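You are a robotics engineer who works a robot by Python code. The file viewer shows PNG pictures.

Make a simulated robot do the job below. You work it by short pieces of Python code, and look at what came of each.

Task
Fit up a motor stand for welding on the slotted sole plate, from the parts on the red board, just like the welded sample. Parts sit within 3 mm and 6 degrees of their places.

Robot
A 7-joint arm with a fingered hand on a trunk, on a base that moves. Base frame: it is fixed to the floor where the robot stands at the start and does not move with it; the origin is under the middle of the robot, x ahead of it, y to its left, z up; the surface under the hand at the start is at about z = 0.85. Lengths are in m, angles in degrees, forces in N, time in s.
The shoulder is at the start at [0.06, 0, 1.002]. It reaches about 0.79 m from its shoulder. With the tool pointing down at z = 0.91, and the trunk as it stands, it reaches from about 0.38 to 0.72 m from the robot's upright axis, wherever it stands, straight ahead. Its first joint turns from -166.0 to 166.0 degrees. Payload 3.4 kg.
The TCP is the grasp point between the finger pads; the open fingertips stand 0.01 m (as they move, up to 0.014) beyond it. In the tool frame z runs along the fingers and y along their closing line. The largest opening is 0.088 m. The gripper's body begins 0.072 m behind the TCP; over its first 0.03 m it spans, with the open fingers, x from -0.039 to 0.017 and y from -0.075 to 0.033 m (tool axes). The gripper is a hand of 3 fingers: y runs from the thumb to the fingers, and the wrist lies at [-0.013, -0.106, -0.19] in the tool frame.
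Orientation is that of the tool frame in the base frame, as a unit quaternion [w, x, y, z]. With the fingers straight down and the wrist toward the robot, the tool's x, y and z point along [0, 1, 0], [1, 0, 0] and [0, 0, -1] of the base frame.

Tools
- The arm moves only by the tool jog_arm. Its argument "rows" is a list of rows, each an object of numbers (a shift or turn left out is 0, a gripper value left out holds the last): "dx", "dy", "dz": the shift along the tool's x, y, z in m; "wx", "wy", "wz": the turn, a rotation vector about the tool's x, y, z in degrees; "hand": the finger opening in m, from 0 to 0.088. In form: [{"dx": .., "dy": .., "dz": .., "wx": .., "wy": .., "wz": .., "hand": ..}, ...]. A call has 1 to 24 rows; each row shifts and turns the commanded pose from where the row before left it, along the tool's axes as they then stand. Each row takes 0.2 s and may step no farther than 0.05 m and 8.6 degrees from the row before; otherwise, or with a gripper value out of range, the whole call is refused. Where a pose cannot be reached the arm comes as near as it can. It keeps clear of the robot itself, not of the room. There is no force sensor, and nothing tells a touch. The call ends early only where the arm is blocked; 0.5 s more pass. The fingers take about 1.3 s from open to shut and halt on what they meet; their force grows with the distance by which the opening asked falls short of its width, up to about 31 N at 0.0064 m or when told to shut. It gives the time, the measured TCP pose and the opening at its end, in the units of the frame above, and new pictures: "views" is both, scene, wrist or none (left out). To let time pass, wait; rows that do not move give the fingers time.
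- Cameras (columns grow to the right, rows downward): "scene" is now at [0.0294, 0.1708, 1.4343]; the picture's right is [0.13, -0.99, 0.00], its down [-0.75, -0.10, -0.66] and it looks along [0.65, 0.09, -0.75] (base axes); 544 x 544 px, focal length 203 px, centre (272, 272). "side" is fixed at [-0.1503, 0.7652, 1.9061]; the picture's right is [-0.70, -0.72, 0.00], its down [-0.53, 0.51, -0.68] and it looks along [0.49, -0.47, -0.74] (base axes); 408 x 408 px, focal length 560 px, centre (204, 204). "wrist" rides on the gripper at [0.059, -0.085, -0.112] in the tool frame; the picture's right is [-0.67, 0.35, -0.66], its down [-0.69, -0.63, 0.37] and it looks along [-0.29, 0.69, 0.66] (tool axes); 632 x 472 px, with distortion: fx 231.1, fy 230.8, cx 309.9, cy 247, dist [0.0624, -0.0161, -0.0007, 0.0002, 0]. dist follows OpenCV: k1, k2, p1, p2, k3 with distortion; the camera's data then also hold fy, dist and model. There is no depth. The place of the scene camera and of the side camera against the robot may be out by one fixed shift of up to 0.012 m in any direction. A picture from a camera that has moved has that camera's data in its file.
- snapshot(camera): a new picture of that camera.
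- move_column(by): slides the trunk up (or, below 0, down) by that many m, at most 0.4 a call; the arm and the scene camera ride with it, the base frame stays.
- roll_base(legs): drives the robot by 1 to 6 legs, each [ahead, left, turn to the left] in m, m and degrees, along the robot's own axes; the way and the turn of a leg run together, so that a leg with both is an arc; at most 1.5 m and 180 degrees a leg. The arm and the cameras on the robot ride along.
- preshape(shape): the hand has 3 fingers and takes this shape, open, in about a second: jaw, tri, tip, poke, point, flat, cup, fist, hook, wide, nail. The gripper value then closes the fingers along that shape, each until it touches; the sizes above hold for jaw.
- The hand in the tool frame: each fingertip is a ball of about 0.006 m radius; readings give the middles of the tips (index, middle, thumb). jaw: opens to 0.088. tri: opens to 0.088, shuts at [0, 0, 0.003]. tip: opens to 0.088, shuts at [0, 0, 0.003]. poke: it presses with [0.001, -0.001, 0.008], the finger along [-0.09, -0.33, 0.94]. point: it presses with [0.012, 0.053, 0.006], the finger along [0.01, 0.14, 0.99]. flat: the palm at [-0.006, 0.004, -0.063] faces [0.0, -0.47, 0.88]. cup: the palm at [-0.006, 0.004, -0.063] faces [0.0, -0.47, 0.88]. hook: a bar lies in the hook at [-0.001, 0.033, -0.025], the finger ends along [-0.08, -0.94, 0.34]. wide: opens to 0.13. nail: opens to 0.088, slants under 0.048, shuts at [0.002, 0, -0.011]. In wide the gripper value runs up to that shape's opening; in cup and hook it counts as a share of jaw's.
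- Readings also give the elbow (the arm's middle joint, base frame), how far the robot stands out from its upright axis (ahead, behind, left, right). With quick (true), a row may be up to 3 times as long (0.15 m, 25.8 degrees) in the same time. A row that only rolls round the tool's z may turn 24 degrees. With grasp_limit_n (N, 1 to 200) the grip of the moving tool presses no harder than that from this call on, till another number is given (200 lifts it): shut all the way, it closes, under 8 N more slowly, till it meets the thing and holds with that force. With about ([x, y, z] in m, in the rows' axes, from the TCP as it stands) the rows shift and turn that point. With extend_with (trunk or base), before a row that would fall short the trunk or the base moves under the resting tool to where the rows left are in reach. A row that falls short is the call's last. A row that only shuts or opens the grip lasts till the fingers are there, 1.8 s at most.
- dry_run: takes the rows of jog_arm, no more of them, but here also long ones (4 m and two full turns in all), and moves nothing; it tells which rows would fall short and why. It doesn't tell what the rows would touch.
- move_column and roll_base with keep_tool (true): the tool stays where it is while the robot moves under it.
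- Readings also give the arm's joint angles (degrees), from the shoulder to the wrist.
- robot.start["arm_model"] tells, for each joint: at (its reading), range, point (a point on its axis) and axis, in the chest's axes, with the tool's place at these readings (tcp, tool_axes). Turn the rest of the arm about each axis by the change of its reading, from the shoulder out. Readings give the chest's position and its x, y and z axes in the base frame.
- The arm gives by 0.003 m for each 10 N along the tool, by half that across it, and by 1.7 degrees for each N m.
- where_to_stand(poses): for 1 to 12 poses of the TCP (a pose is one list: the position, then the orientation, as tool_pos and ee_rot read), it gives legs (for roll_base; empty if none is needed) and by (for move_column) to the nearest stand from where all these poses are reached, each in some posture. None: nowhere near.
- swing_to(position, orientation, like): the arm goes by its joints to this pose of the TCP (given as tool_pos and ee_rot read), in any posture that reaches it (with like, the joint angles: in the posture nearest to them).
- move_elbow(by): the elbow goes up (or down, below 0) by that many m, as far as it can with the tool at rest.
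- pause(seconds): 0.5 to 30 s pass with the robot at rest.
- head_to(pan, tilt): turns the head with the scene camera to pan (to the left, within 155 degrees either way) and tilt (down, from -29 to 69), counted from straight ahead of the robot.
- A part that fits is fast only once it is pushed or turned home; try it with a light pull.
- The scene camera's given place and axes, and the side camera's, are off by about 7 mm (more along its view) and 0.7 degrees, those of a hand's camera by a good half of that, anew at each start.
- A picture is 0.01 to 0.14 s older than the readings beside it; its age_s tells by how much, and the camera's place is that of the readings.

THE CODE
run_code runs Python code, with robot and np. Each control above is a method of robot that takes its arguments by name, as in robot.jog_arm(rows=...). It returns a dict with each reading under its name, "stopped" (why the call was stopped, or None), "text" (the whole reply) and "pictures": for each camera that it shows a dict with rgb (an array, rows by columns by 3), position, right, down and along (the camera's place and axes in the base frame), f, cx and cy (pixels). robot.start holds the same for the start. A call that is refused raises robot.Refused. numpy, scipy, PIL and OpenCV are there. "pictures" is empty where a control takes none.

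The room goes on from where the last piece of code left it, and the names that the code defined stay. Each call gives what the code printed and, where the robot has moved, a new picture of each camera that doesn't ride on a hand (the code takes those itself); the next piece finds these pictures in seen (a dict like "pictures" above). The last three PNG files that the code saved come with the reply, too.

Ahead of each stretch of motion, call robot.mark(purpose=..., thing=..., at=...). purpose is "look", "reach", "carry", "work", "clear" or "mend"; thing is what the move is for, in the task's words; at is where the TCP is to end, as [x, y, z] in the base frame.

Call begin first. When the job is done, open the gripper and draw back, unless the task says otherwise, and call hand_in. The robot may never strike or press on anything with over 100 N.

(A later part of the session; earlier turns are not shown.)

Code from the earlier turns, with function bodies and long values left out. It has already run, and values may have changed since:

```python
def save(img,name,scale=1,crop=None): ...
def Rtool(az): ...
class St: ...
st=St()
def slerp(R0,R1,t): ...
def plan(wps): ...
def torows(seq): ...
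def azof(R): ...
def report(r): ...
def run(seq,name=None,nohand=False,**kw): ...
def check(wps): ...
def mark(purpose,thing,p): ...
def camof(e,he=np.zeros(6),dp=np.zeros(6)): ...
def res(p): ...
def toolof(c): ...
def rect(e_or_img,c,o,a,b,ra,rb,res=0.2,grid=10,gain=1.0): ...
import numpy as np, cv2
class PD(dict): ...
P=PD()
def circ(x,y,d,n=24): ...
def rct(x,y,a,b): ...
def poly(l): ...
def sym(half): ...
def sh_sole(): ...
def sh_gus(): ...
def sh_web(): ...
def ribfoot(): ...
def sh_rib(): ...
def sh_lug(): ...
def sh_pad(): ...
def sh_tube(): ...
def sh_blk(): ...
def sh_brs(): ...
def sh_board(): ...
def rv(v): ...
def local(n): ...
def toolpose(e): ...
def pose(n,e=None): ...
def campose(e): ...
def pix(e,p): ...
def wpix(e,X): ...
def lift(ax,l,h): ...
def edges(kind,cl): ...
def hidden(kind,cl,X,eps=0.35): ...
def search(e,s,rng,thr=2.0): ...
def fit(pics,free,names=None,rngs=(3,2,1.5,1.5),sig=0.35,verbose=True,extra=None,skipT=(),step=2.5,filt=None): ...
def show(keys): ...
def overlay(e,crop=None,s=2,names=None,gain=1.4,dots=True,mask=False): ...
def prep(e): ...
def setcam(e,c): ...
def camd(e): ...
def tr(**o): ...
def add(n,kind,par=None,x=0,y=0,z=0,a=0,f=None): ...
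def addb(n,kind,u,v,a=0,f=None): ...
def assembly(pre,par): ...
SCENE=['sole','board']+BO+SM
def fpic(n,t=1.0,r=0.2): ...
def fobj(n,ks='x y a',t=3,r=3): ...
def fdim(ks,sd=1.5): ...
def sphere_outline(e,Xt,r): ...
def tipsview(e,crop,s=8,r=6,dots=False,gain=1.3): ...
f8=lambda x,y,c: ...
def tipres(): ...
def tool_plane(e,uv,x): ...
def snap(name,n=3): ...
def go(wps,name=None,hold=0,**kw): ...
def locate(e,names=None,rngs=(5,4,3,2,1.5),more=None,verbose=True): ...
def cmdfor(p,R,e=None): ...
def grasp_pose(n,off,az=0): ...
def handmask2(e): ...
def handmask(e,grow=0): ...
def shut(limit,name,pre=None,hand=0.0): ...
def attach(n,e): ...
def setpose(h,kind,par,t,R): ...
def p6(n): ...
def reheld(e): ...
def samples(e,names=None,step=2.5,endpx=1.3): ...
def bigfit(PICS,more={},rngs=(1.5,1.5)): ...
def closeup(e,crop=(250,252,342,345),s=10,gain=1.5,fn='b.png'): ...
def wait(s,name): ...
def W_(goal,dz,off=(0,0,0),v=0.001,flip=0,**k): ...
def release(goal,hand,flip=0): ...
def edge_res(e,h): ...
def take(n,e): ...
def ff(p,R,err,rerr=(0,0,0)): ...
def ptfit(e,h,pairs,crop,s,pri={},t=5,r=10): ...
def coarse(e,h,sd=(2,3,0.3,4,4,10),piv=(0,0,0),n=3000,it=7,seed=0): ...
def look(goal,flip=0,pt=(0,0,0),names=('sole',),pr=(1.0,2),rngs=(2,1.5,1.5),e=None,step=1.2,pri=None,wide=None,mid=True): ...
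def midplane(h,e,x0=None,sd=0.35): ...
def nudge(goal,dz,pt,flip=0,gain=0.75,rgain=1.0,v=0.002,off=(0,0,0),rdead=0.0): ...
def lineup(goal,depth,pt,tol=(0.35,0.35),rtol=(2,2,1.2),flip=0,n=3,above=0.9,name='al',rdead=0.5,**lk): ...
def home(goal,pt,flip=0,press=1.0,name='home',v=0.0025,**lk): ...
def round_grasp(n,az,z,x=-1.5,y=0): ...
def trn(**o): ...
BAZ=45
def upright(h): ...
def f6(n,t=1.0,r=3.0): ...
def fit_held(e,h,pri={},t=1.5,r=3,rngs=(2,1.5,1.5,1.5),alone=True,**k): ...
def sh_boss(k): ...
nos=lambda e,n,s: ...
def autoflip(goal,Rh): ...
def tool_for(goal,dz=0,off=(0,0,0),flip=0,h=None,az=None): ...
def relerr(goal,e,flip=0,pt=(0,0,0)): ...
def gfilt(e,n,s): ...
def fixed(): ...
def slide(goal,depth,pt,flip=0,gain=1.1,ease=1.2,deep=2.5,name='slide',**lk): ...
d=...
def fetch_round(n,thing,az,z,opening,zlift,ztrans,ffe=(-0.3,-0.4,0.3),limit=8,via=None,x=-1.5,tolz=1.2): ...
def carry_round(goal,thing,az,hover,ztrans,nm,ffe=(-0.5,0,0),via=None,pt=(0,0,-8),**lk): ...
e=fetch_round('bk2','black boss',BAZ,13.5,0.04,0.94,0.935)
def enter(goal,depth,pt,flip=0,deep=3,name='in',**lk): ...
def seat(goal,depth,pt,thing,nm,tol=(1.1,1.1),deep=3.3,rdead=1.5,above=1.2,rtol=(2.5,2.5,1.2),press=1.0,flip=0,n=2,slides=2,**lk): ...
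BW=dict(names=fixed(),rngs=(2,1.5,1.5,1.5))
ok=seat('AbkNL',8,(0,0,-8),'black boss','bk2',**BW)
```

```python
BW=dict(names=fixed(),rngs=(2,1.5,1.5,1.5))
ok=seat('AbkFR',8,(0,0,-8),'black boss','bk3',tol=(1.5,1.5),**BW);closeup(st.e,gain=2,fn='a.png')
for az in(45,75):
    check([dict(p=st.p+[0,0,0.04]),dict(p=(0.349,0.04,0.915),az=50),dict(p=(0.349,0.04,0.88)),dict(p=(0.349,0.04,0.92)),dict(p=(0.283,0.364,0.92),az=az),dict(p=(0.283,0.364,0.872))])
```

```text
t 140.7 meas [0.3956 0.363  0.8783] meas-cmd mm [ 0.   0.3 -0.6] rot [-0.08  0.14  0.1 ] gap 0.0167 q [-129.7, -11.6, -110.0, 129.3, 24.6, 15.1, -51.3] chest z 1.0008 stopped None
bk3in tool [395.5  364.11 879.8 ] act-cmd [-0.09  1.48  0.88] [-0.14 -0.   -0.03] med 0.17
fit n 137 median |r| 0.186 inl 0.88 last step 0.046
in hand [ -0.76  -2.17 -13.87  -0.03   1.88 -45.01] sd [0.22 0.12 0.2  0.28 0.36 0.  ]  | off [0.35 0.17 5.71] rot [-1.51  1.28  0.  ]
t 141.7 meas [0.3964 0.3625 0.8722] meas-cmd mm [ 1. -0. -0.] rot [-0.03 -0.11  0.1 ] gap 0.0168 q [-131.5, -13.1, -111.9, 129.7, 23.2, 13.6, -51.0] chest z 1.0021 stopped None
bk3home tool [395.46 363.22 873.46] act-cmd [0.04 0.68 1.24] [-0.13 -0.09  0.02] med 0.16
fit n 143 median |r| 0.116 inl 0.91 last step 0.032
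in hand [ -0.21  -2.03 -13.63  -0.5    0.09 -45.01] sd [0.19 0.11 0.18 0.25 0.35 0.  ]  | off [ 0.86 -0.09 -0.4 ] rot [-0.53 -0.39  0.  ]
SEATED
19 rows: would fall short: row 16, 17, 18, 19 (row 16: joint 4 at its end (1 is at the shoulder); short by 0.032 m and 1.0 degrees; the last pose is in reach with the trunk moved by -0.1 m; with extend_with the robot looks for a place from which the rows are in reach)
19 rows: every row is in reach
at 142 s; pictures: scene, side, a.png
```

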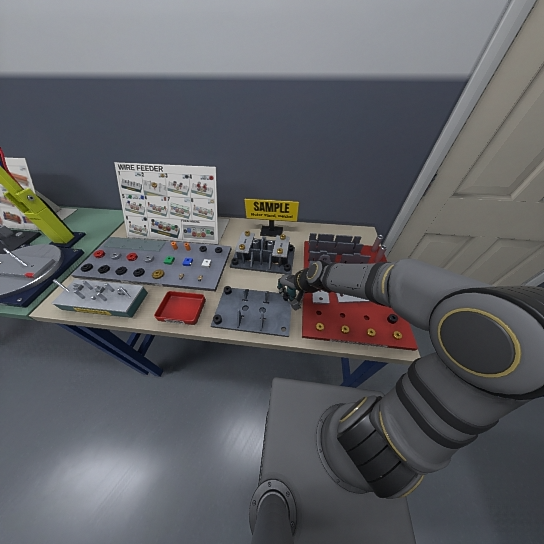

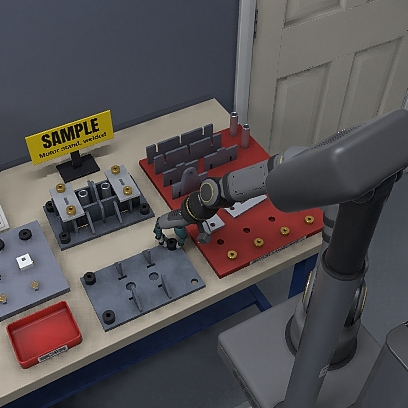

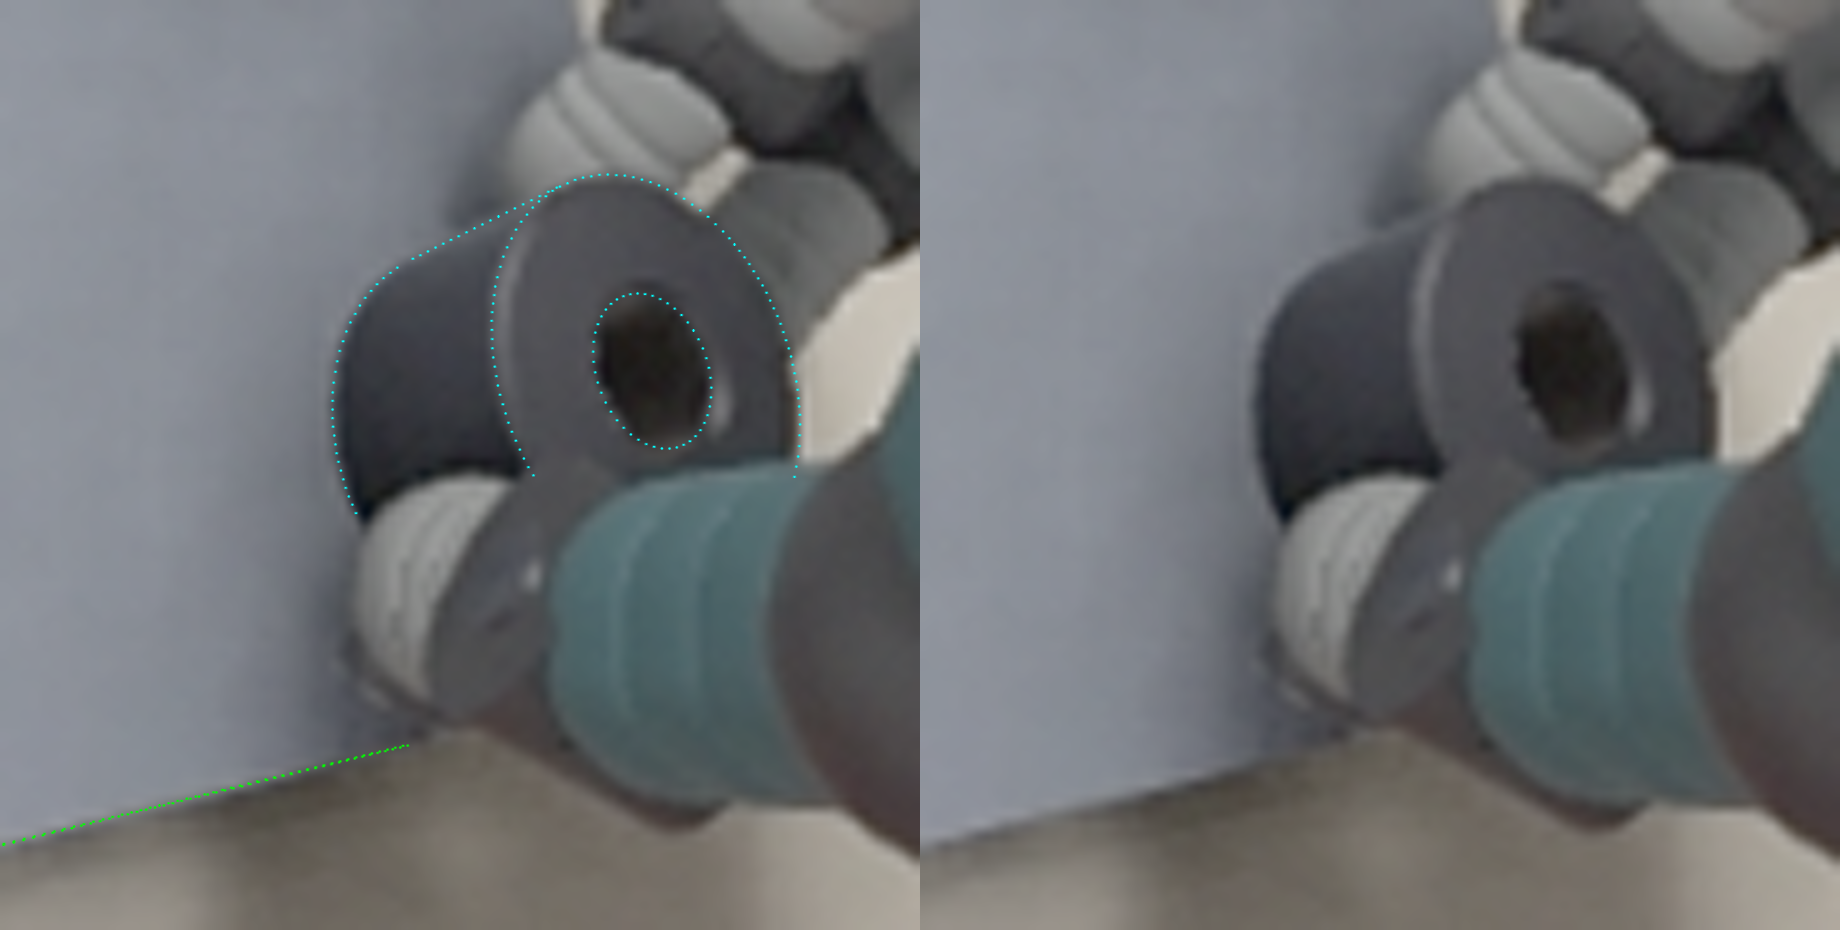

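```python
def check(wps,strict=True):
    seq=plan(wps);n=len(seq)
    if n>24: seq=[seq[int(i)] for i in np.linspace(0,n-1,24)]
    t=robot.dry_run(rows=torows(seq))['text'].split('\n')[0];print(n,'rows:',t)
    if strict: assert t.startswith('every row')
mark('clear','black boss',st.p+[0,0,0.04]);release('AbkFR',0.038)
fetch_round('bk4','black boss',55,13.5,0.04,0.912,0.912,ffe=(-0.4,0.8,-0.3))
carry_round('AbkNR','black boss',82,8+4.5,0.918,'bk4',ffe=(-0.7,0.5,0.2),names=fixed());closeup(st.e,gain=2);save(overlay(st.e,s=2),'c.png')
```

```text
t 143.3 meas [0.3959 0.362  0.8714] meas-cmd mm [ 0.5 -0.5 -0.8] rot [0.  0.  0.1] gap 0.0373 q [-131.8, -13.3, -112.3, 129.7, 23.0, 13.4, -50.9] chest z 1.0017 stopped None
11 rows: every row is in reach
t 146.3 meas [0.3468 0.0372 0.881 ] meas-cmd mm [-1.5 -1.3  1.1] rot [-0.11  0.02 -0.05] gap 0.0388 q [-86.9, -23.7, -124.8, 115.4, 21.2, 56.0, -107.6] chest z 1.0013 stopped None
fit n 2026 median |r| 0.223 inl 0.79 last step 0.036
bk4pre tool [346.75  36.98 880.71] act-cmd [-1.56 -1.59  0.82] [-0.01  0.02 -0.1 ] act-read [-0.82 -0.48 -0.3   0.05 -0.05 -0.02]
to go [ 0.55  2.49 -1.12]
t 148.3 meas [0.3475 0.04   0.8799] meas-cmd mm [-1.2 -0.4  0.8] rot [-0.11  0.02 -0.05] gap 0.0166 q [-87.1, -23.7, -124.6, 115.7, 21.3, 55.6, -107.5] chest z 1.0013 stopped None
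fit n 1937 median |r| 0.231 inl 0.78 last step 0.027
bk4grip tool [347.56  39.55 879.48] act-cmd [-1.16 -0.88  0.43] [-0.03  0.01 -0.11] act-read [-0.4  -0.18 -0.35  0.03 -0.11 -0.02]
in hand [ -0.21  -1.33 -13.39   0.01  -0.03 -54.92]
fit n 141 median |r| 0.127 inl 0.92 last step 0.027
bk4@bk4grip [ -0.44  -1.74 -13.67  -0.61  -0.19 -54.92] [0.2  0.11 0.19 0.25 0.34 0.  ]
[[ 0.0066  0.0135  0.0042]
 [-0.0092  0.015   0.003 ]
 [ 0.0002 -0.0171  0.0029]]
13 rows: every row is in reach
t 152.0 meas [0.2828 0.3653 0.8869] meas-cmd mm [-0.3  1.7  0.7] rot [ 0.01 -0.23 -0.18] gap 0.0182 q [-113.8, 34.9, -106.6, 141.2, 78.8, 71.7, -120.0] chest z 1.0015 stopped None
bk4hov tool [282.31 365.54 886.24] act-cmd [-0.78  1.9   0.03] [-0.   -0.14 -0.21] med 0.12
fit n 130 median |r| 0.175 inl 0.86 last step 0.031
in hand [ -1.22  -1.62 -13.44  -0.28   0.41 -54.92] sd [0.22 0.13 0.2  0.35 0.41 0.  ]  | off [-0.08  0.6  12.58] rot [-0.44 -0.37 -0.  ]
at 152 s; pictures: scene, side, b.png, c.png
```

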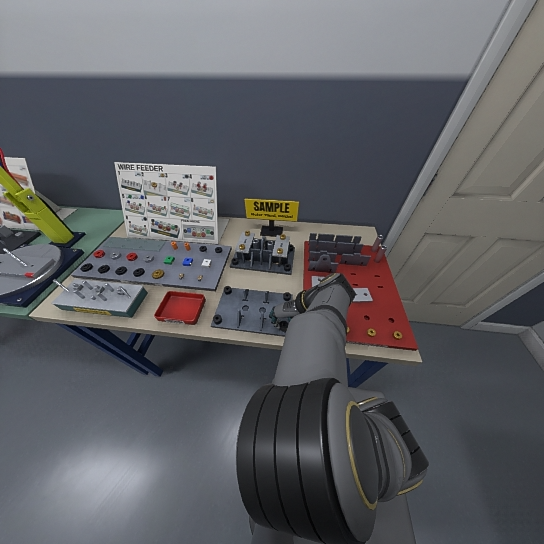

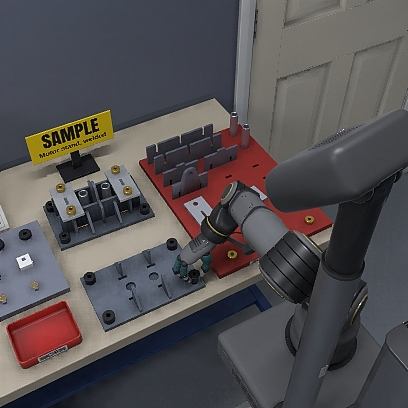

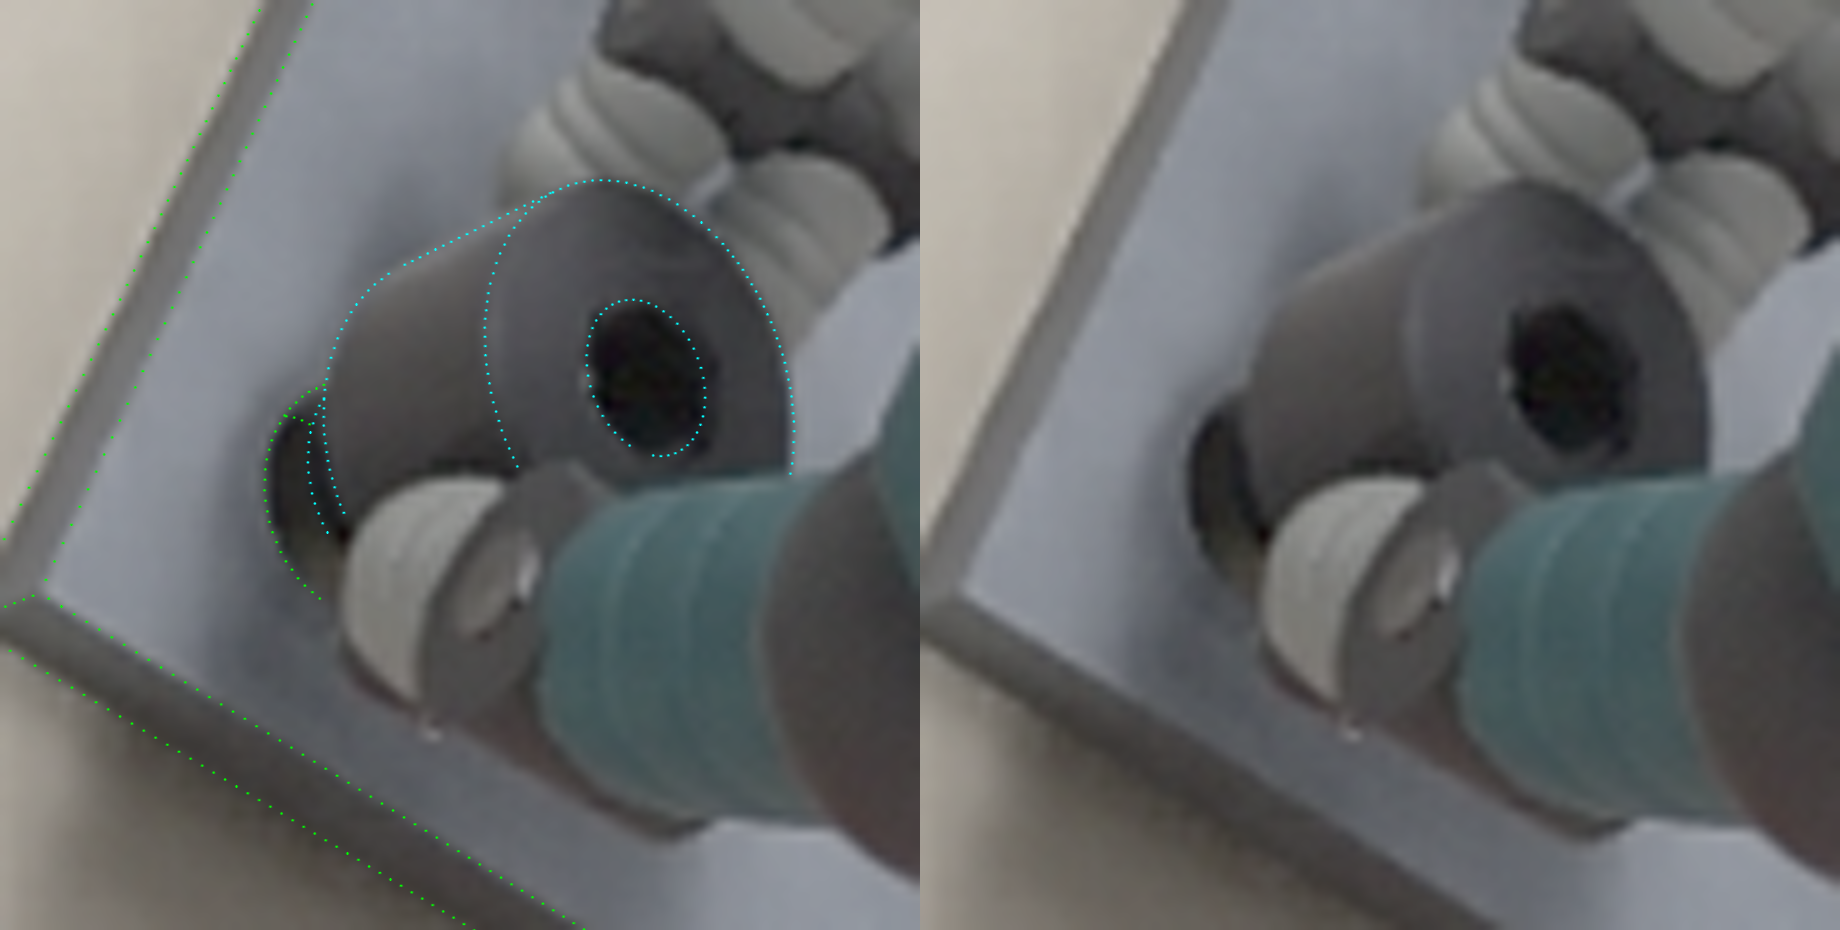

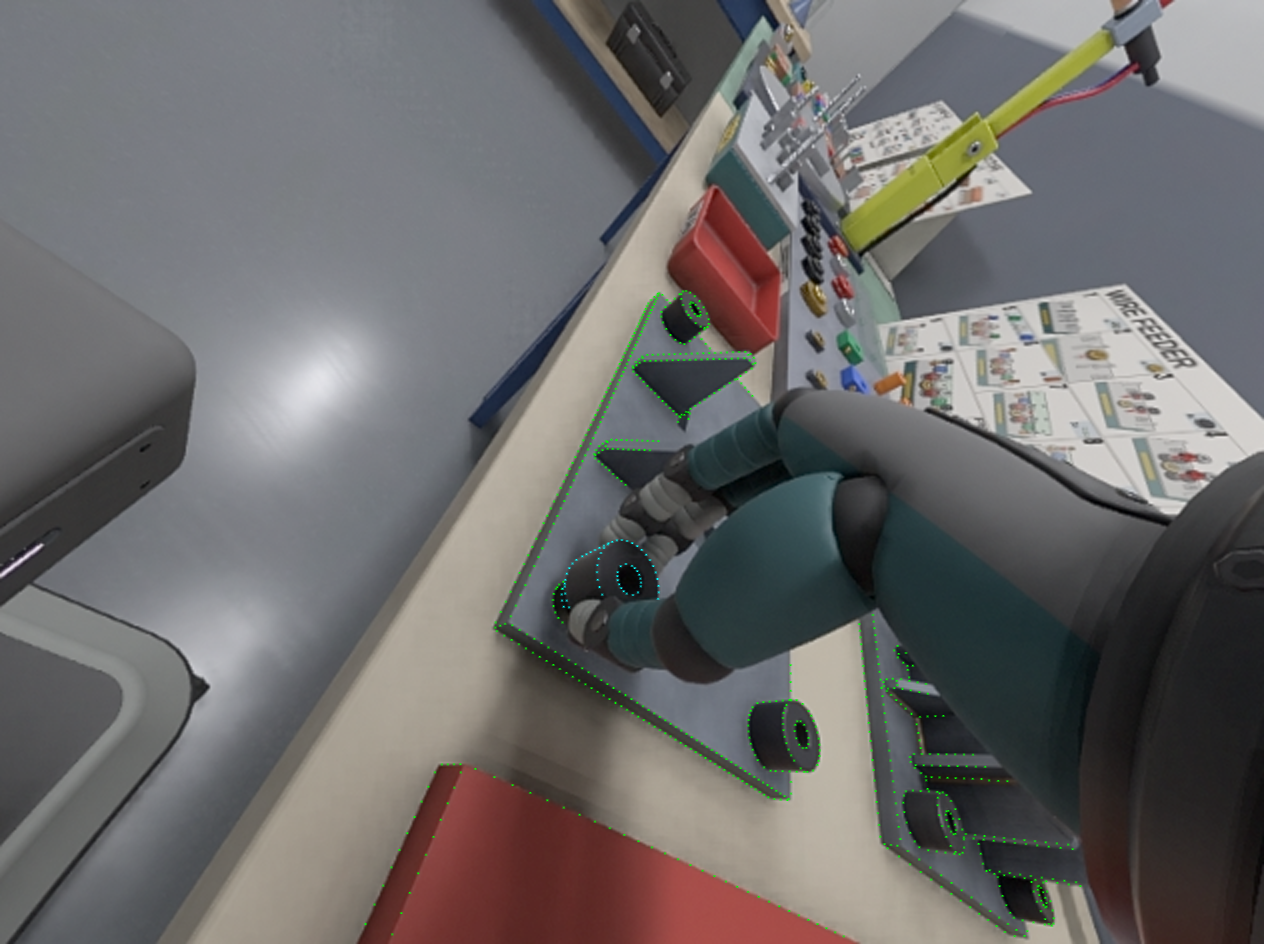

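```python
BW=dict(names=fixed(),rngs=(2,1.5,1.5,1.5))
ok=seat('AbkNR',8,(0,0,-8),'black boss','bk4',tol=(1.5,1.5),**BW);closeup(st.e,gain=2,fn='a.png')
print(st.last['elbow'])
for u in(0.627,0.672):
  for ut in (0.3116,0.3716):
    check([dict(p=st.p+[0,0,0.05]),dict(p=(0.5,0.25,0.98),az=20),dict(p=(u,0.193,0.97),az=0),dict(p=(u,0.193,0.918)),dict(p=(u,0.193,1.0)),dict(p=(u-0.15,0.25,1.01)),dict(p=(ut,0.465,0.99)),dict(p=(ut,0.465,0.912))],strict=False)
```

```text
t 153.9 meas [0.2824 0.3648 0.8791] meas-cmd mm [-0.7  1.6  0.5] rot [ 0.01 -0.23 -0.18] gap 0.0182 q [-112.1, 34.0, -104.3, 141.5, 79.5, 70.4, -121.3] chest z 1.0015 stopped None
bk4in tool [282.94 365.1  879.32] act-cmd [-0.21  1.88  0.69] [-0.   -0.13 -0.21] med 0.12
fit n 137 median |r| 0.142 inl 0.87 last step 0.064
in hand [ -1.08  -1.76 -13.39   1.32   0.32 -54.92] sd [0.22 0.12 0.2  0.3  0.38 0.  ]  | off [0.48 0.32 5.71] rot [-0.15  1.21  0.  ]
t 154.9 meas [0.283  0.3638 0.8734] meas-cmd mm [0.1 0.8 1.5] rot [ 0.13 -0.22 -0.18] gap 0.0182 q [-110.9, 33.3, -102.7, 142.0, 80.1, 69.4, -122.6] chest z 1.0015 stopped None
bk4home tool [282.76 364.34 873.47] act-cmd [-0.14  1.27  1.56] [ 0.06 -0.1  -0.19] med 0.12
fit n 134 median |r| 0.088 inl 0.95 last step 0.016
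in hand [ -0.96  -1.78 -13.18   0.22   0.43 -54.92] sd [0.2  0.11 0.18 0.29 0.36 0.  ]  | off [ 0.49 -0.34  0.07] rot [-0.33  0.17  0.  ]
SEATED
[0.1091, 0.3163, 1.2249]
27 rows: every row is in reach
26 rows: every row is in reach
28 rows: every row is in reach
27 rows: every row is in reach
at 155 s; pictures: scene, side, a.png
```

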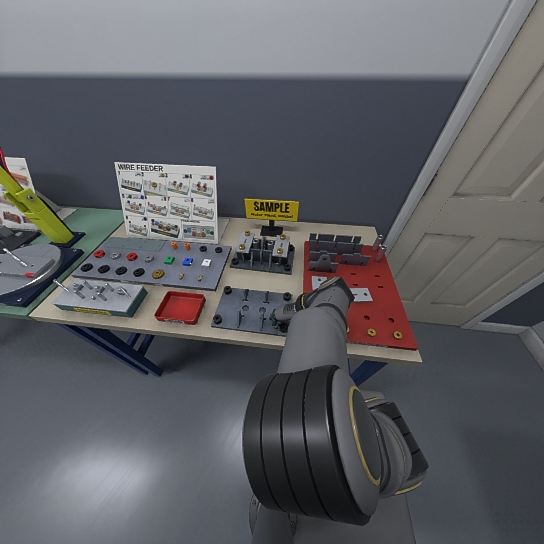

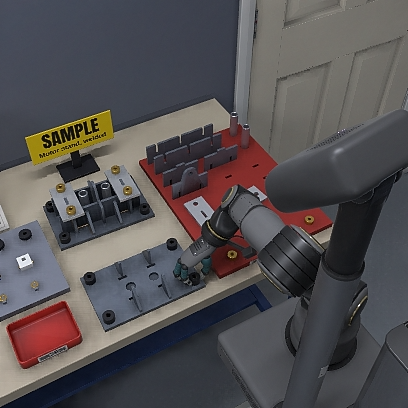

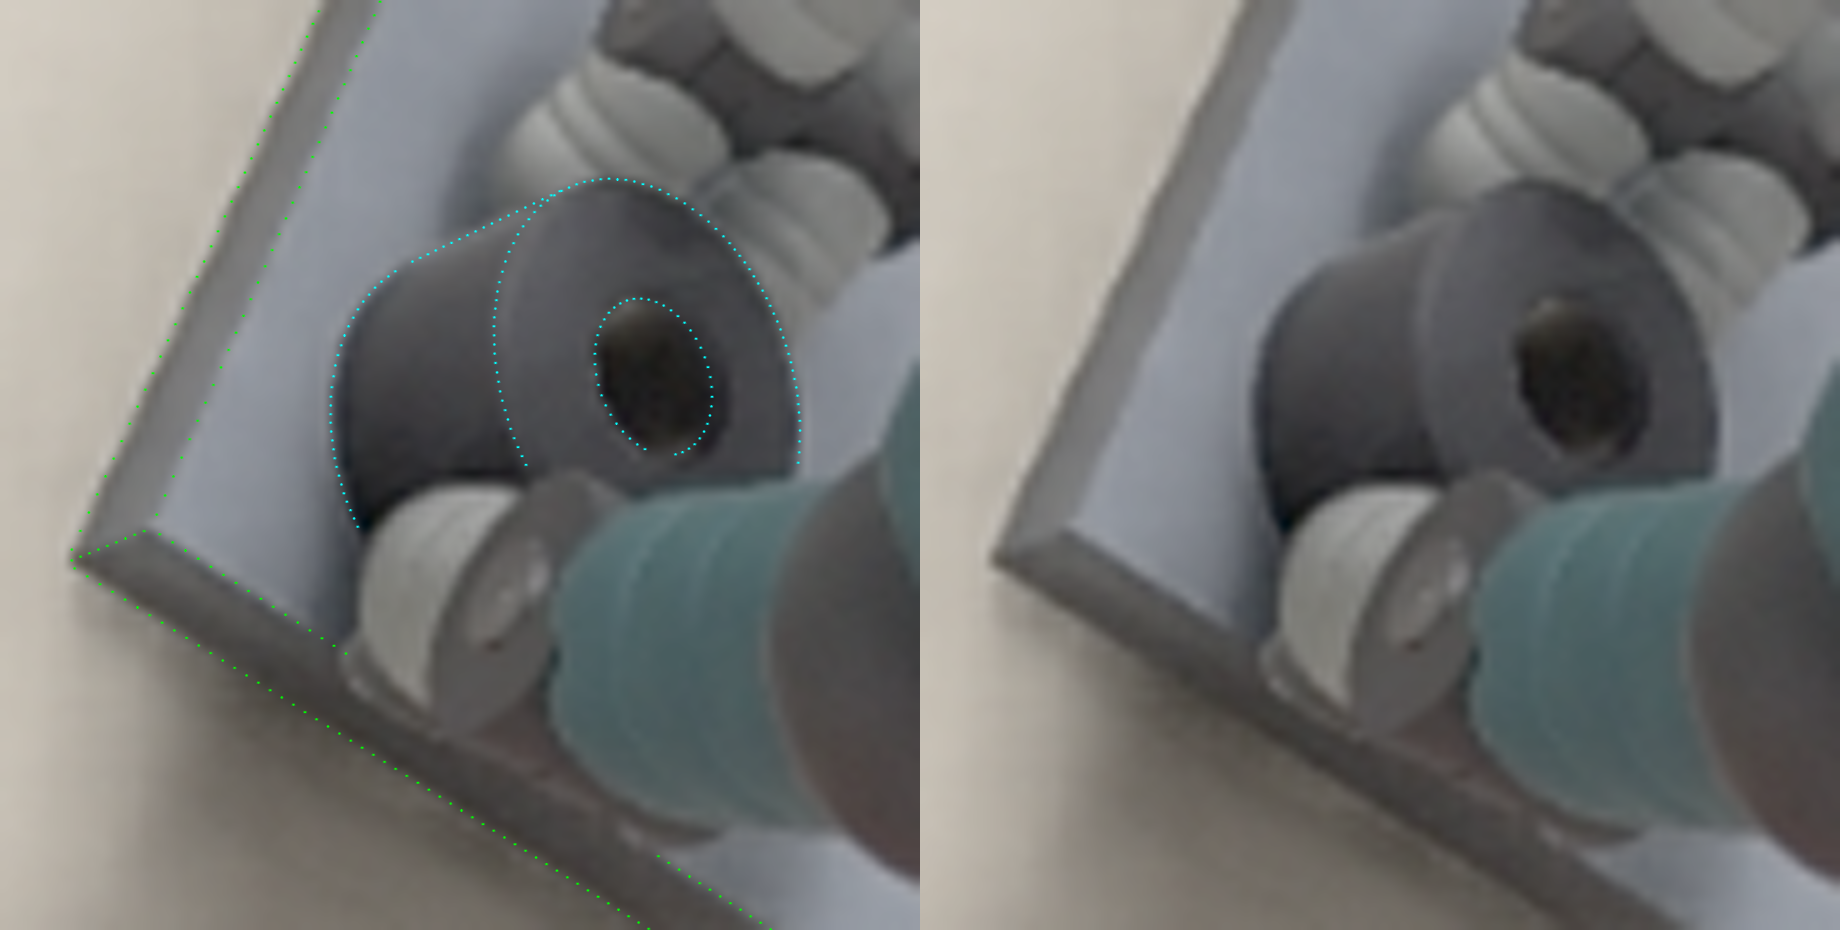

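```python
mark('clear','black boss',st.p+[0,0,0.05]);release('AbkNR',0.036)
WOFF=(0.3,1.0,26.8)
gp,gR=grasp_pose('wF',WOFF);c=ff(gp+[1.5,0,0],gR,(0,0,0.5))
wp=[dict(p=st.p+[0,0,0.06],v=0.025,r=0.03),dict(p=(0.47,0.27,0.975),az=28,hand=0.016,r=0.06),dict(p=[c['p'][0],c['p'][1],0.975],R=gR,r=0.02),dict(p=[c['p'][0],c['p'][1],0.941],v=0.015)]
check(wp+[c]);mark('reach','web',gp/1000)
e=go(wp,'wFabove',hold=3);p,R=locate(e,more=fobj('wF','x y a',0.4,0.3));gp,gR=grasp_pose('wF',WOFF);print('to go',np.round(gp-p,2),e['tips'])
save(overlay(e,s=2),'a.png');save(tipsview(e,(230,210,390,360),7,dots=True,gain=1.6),'b.png')
```

```text
t 156.2 meas [0.2837 0.3636 0.8723] meas-cmd mm [0.8 0.5 0.4] rot [ 0.01 -0.23 -0.18] gap 0.0354 q [-110.8, 33.3, -102.6, 142.0, 80.1, 69.3, -122.7] chest z 1.0015 stopped None
17 rows: every row is in reach
t 160.9 meas [0.6716 0.1929 0.9415] meas-cmd mm [-2.3 -0.5  0.5] rot [-0.11  0.23 -0.16] gap 0.0171 q [-28.2, 66.9, -76.7, 53.9, 80.1, 60.1, -28.1] chest z 1.0026 stopped None
fit n 1037 median |r| 0.134 inl 0.87 last step 0.048
wFabove tool [672.   193.07 940.62] act-cmd [-1.81 -0.28 -0.38] [-0.14  0.28 -0.12] act-read [ 0.59  0.1  -0.7  -0.04  0.08 -0.  ]
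to go [  0.5    0.37 -47.73] [[ 0.0044  0.0145  0.0034]
 [-0.0091  0.0135  0.0034]
 [-0.0005 -0.0152  0.0018]]
at 161 s; pictures: scene, side, a.png, b.png
```

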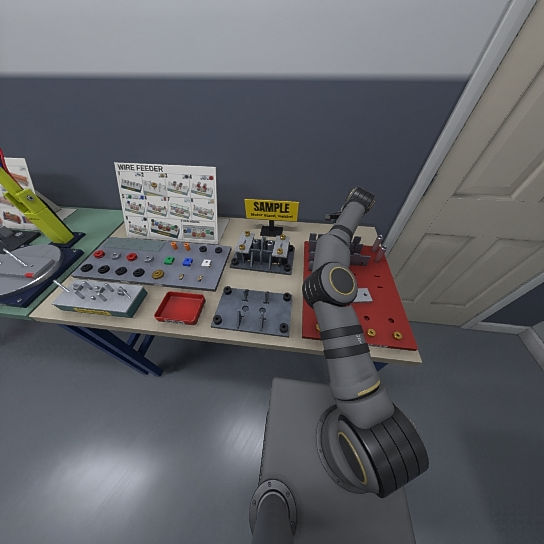

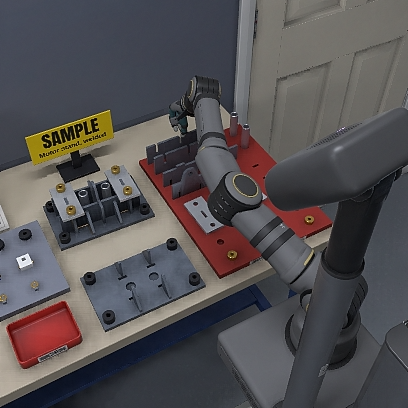

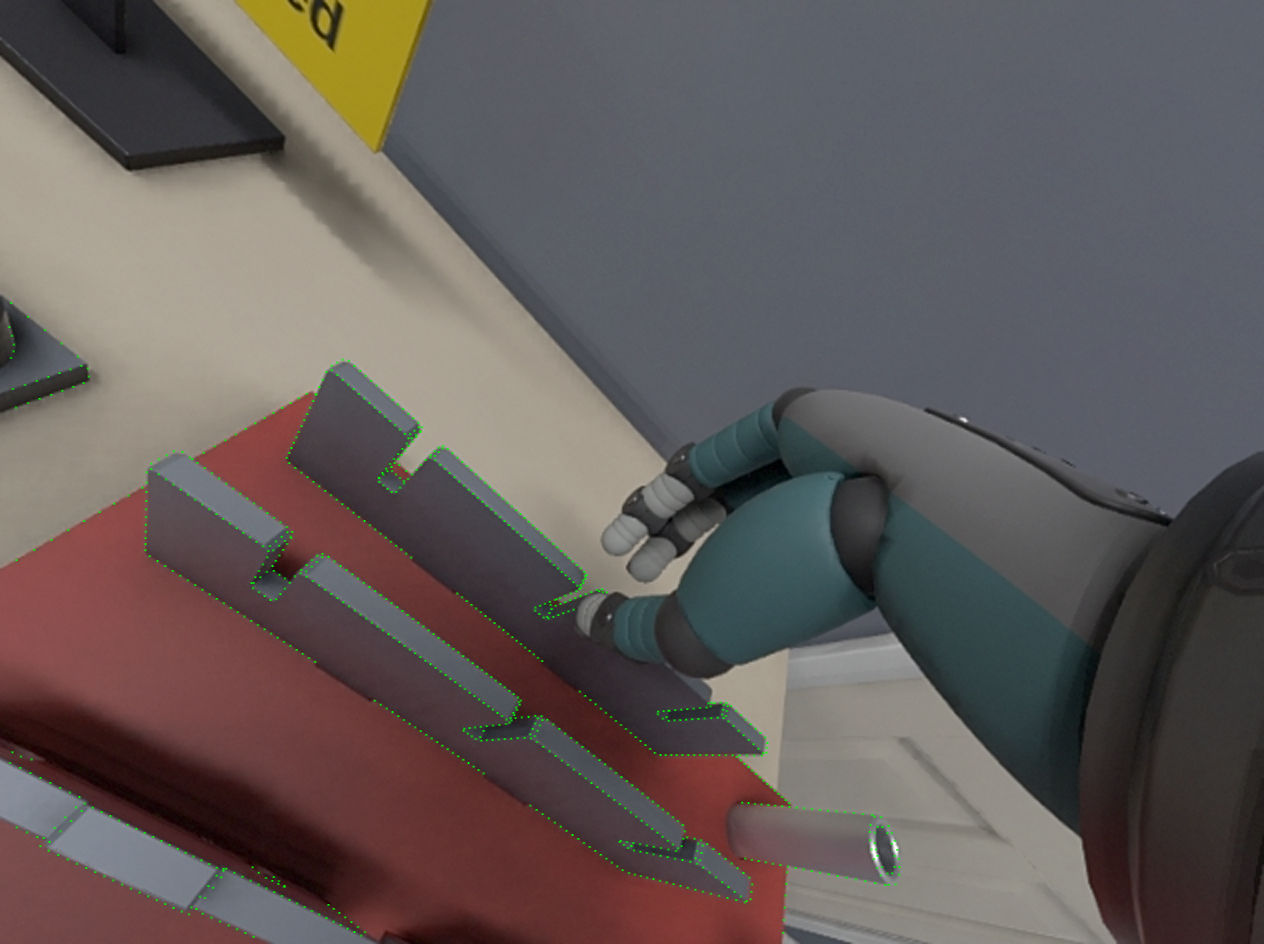

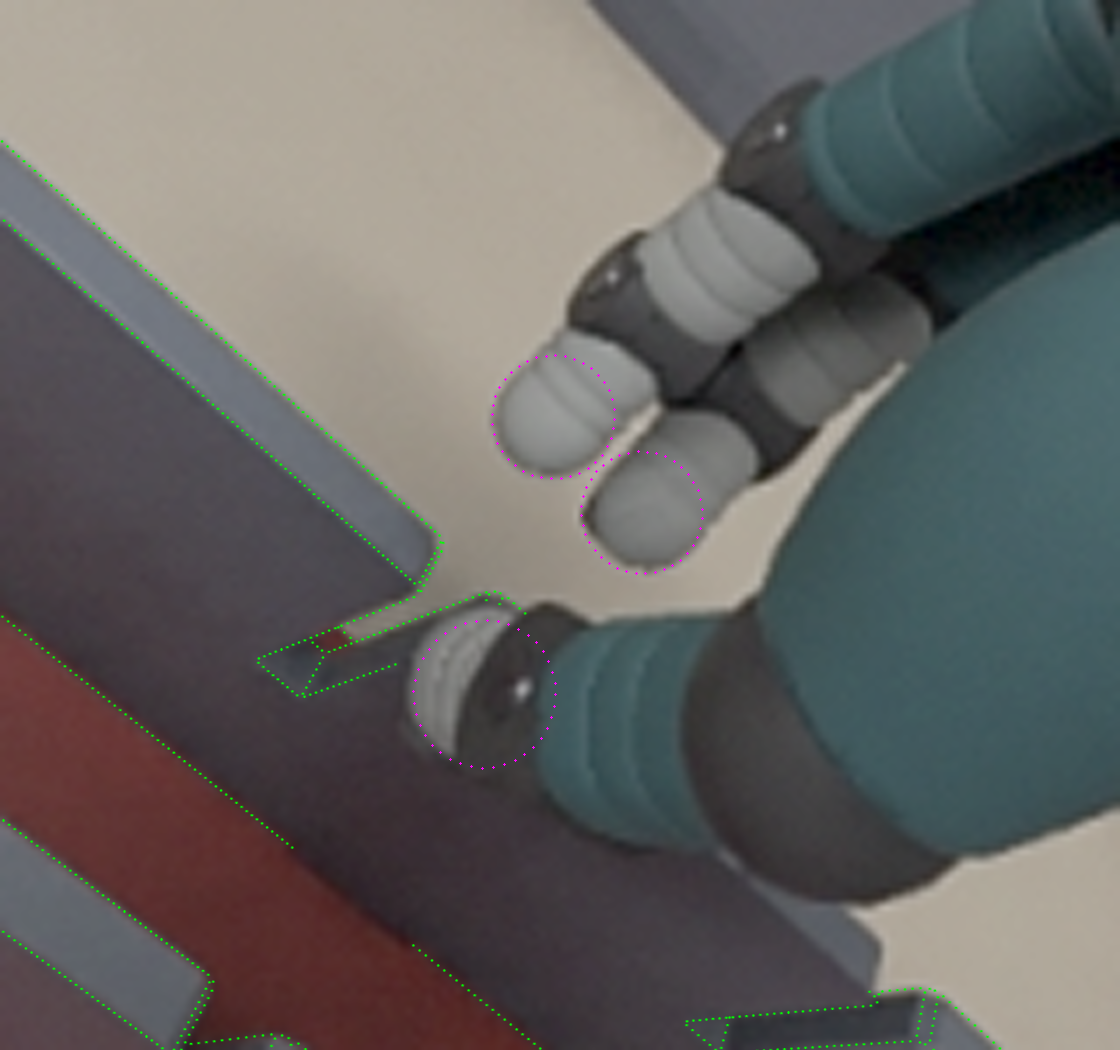

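```python
print(st.last['elbow']);P['w.sc']=0.1;P['r.sc']=0.1;P['r.tc']=0.1;P['w.tc']=0.1;P['w.tcz']=0.1;P['w.td']=9
c=cmdfor(gp+[0.7,0,0],gR)
e=go([dict(**c,v=0.01)],'wFpre',hold=2);p,R=locate(e);print('to go',np.round(gp-p,2),e['tips'])
sv={k:P[k] for k in f6('wN')};fit([e],f6('wN',0.5,2),names=['wN'],rngs=(2,1.5));print('wN',p6('wN'),[round(v,2) for v in sv.values()]);P.update(sv)
save(overlay(e,s=2),'a.png');save(tipsview(e,(230,210,390,380),7,dots=True,gain=2),'b.png')
```

```text
[0.3357, 0.1987, 1.0973]
t 162.3 meas [0.6723 0.1951 0.8955] meas-cmd mm [-2.7  1.3  2.2] rot [-0.1  -0.04 -0.24] gap 0.0171 q [-29.7, 69.3, -72.7, 58.8, 82.3, 53.9, -32.1] chest z 1.0026 stopped None
fit n 1160 median |r| 0.129 inl 0.86 last step 0.023
wFpre tool [673.91 193.98 894.07] act-cmd [-1.1   0.27  0.79] [-0.2   0.09 -0.22] act-read [ 0.96 -0.41 -0.53 -0.01  0.1   0.03]
to go [-1.41 -0.55 -1.17] [[ 0.0044  0.0145  0.0034]
 [-0.0091  0.0135  0.0034]
 [-0.0005 -0.0152  0.0018]]
fit n 546 median |r| 0.095 inl 0.89 last step 0.023
wN [145.52  45.08  -0.31  -0.04   0.12  -0.03] [145.49, 45.06, 0.0, 0.0, 0.0, 0.02]
at 162 s; pictures: scene, side, a.png, b.png
```

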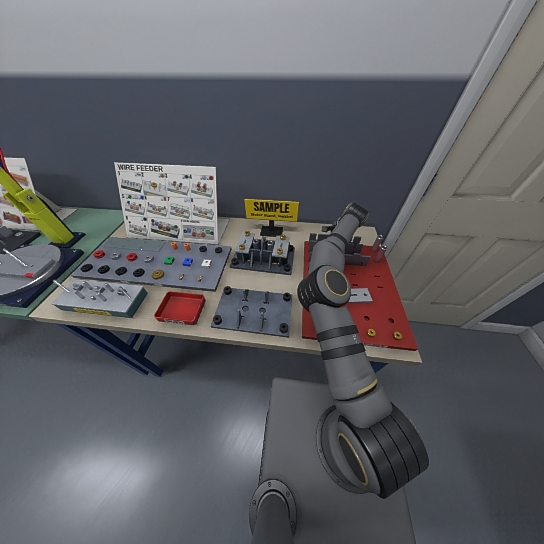

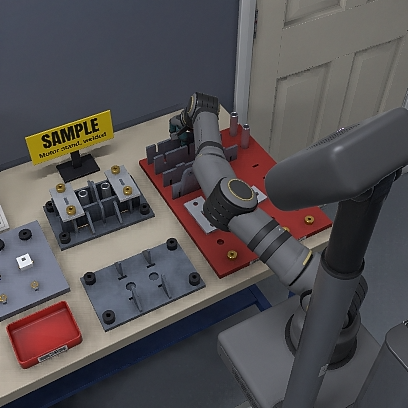

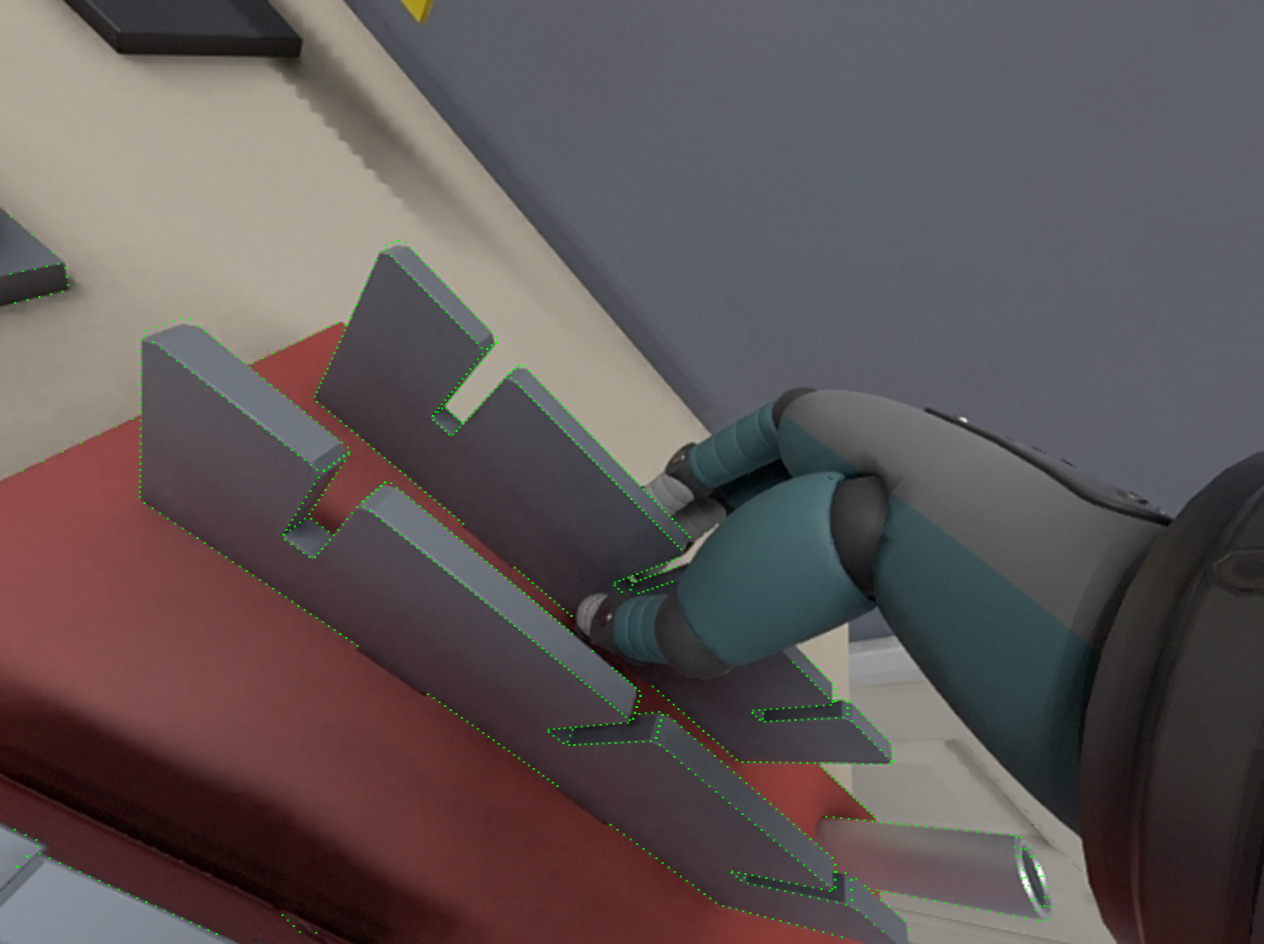

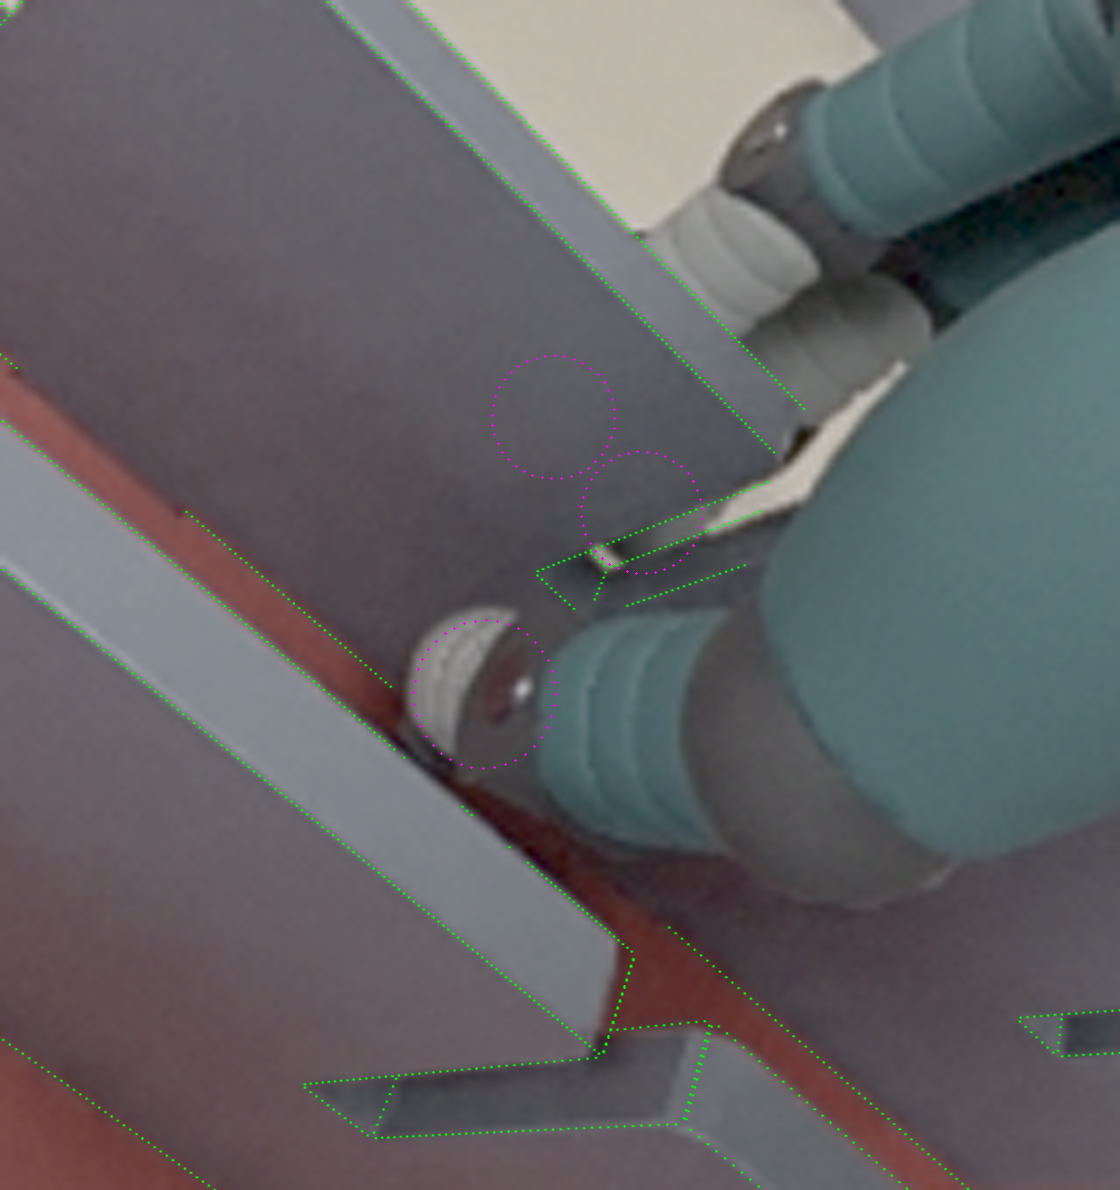

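```python
P['w.sc']=1.0;P['r.sc']=1.0
e=shut(14,'wFgrip',dict(p=st.p+[-0.001,-0.0004,-0.0015]));p,R=locate(e,[n for n in SCENE if n!='wF']);h=take('wF',e);print(e['tips'])
fit_held(e,h,alone=False)
mark('carry','web',(pose('AwF')[0]+[0,0,27])/1000)
e=go([dict(p=st.p+[0,0,0.012],v=0.004),dict(p=st.p+[0,0,0.03],v=0.008)],'wFup',hold=3)
locate(e);h=reheld(e);coarse(e,h,(1.5,1.5,2,2,3,3));fit_held(e,h,alone=False);print(e['tips'])
save(overlay(e,s=2),'a.png');closeup(e,(190,200,400,400),4.5,gain=2)
```

```text
t 164.1 meas [0.6728 0.1935 0.8927] meas-cmd mm [-1.2  0.2  0.9] rot [-0.1  -0.04 -0.24] gap 0.0033 q [-29.8, 69.3, -72.7, 59.2, 82.4, 53.7, -32.4] chest z 1.0025 stopped None
fit n 739 median |r| 0.112 inl 0.86 last step 0.016
wFgrip tool [673.18 193.69 892.38] act-cmd [-0.82  0.37  0.6 ] [-0.22  0.11 -0.16] act-read [ 0.28 -0.22 -0.58 -0.05  0.09  0.03]
in hand [ -1.07  -1.22 -26.28   0.08   0.17   0.04]
[[ 0.0052  0.0052  0.0028]
 [-0.0091  0.0065  0.0031]
 [-0.0002 -0.008   0.0026]]
fit n 903 median |r| 0.097 inl 0.91 last step 0.002
wF@wFgrip [ -0.91  -1.16 -26.38   0.09   0.06   0.04] [0.02 0.02 0.03 0.02 0.03 0.02]
t 166.0 meas [0.6742 0.1938 0.9201] meas-cmd mm [ 0.2  0.5 -1.7] rot [-0.19  0.03 -0.24] gap 0.0028 q [-28.9, 68.2, -75.7, 55.9, 81.6, 57.6, -29.7] chest z 1.0011 stopped None
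fit n 695 median |r| 0.140 inl 0.87 last step 0.024
wFup tool [674.35 193.92 920.24] act-cmd [ 0.34  0.6  -1.53] [-0.24  0.16 -0.2 ] act-read [-0.06  0.36 -0.19  0.02  0.1  -0.01]
coarse [ -1.39  -0.59 -27.39   1.6    2.02  -0.02] score 0.73
fit n 974 median |r| 0.108 inl 0.91 last step 0.005
wF@wFup [ -1.63  -0.22 -27.22   1.49   2.25  -0.18] [0.02 0.01 0.03 0.02 0.03 0.02]
[[ 0.0052  0.0052  0.0028]
 [-0.0095  0.0066  0.0042]
 [-0.0002 -0.008   0.0026]]
at 166 s; pictures: scene, side, a.png, b.png
```

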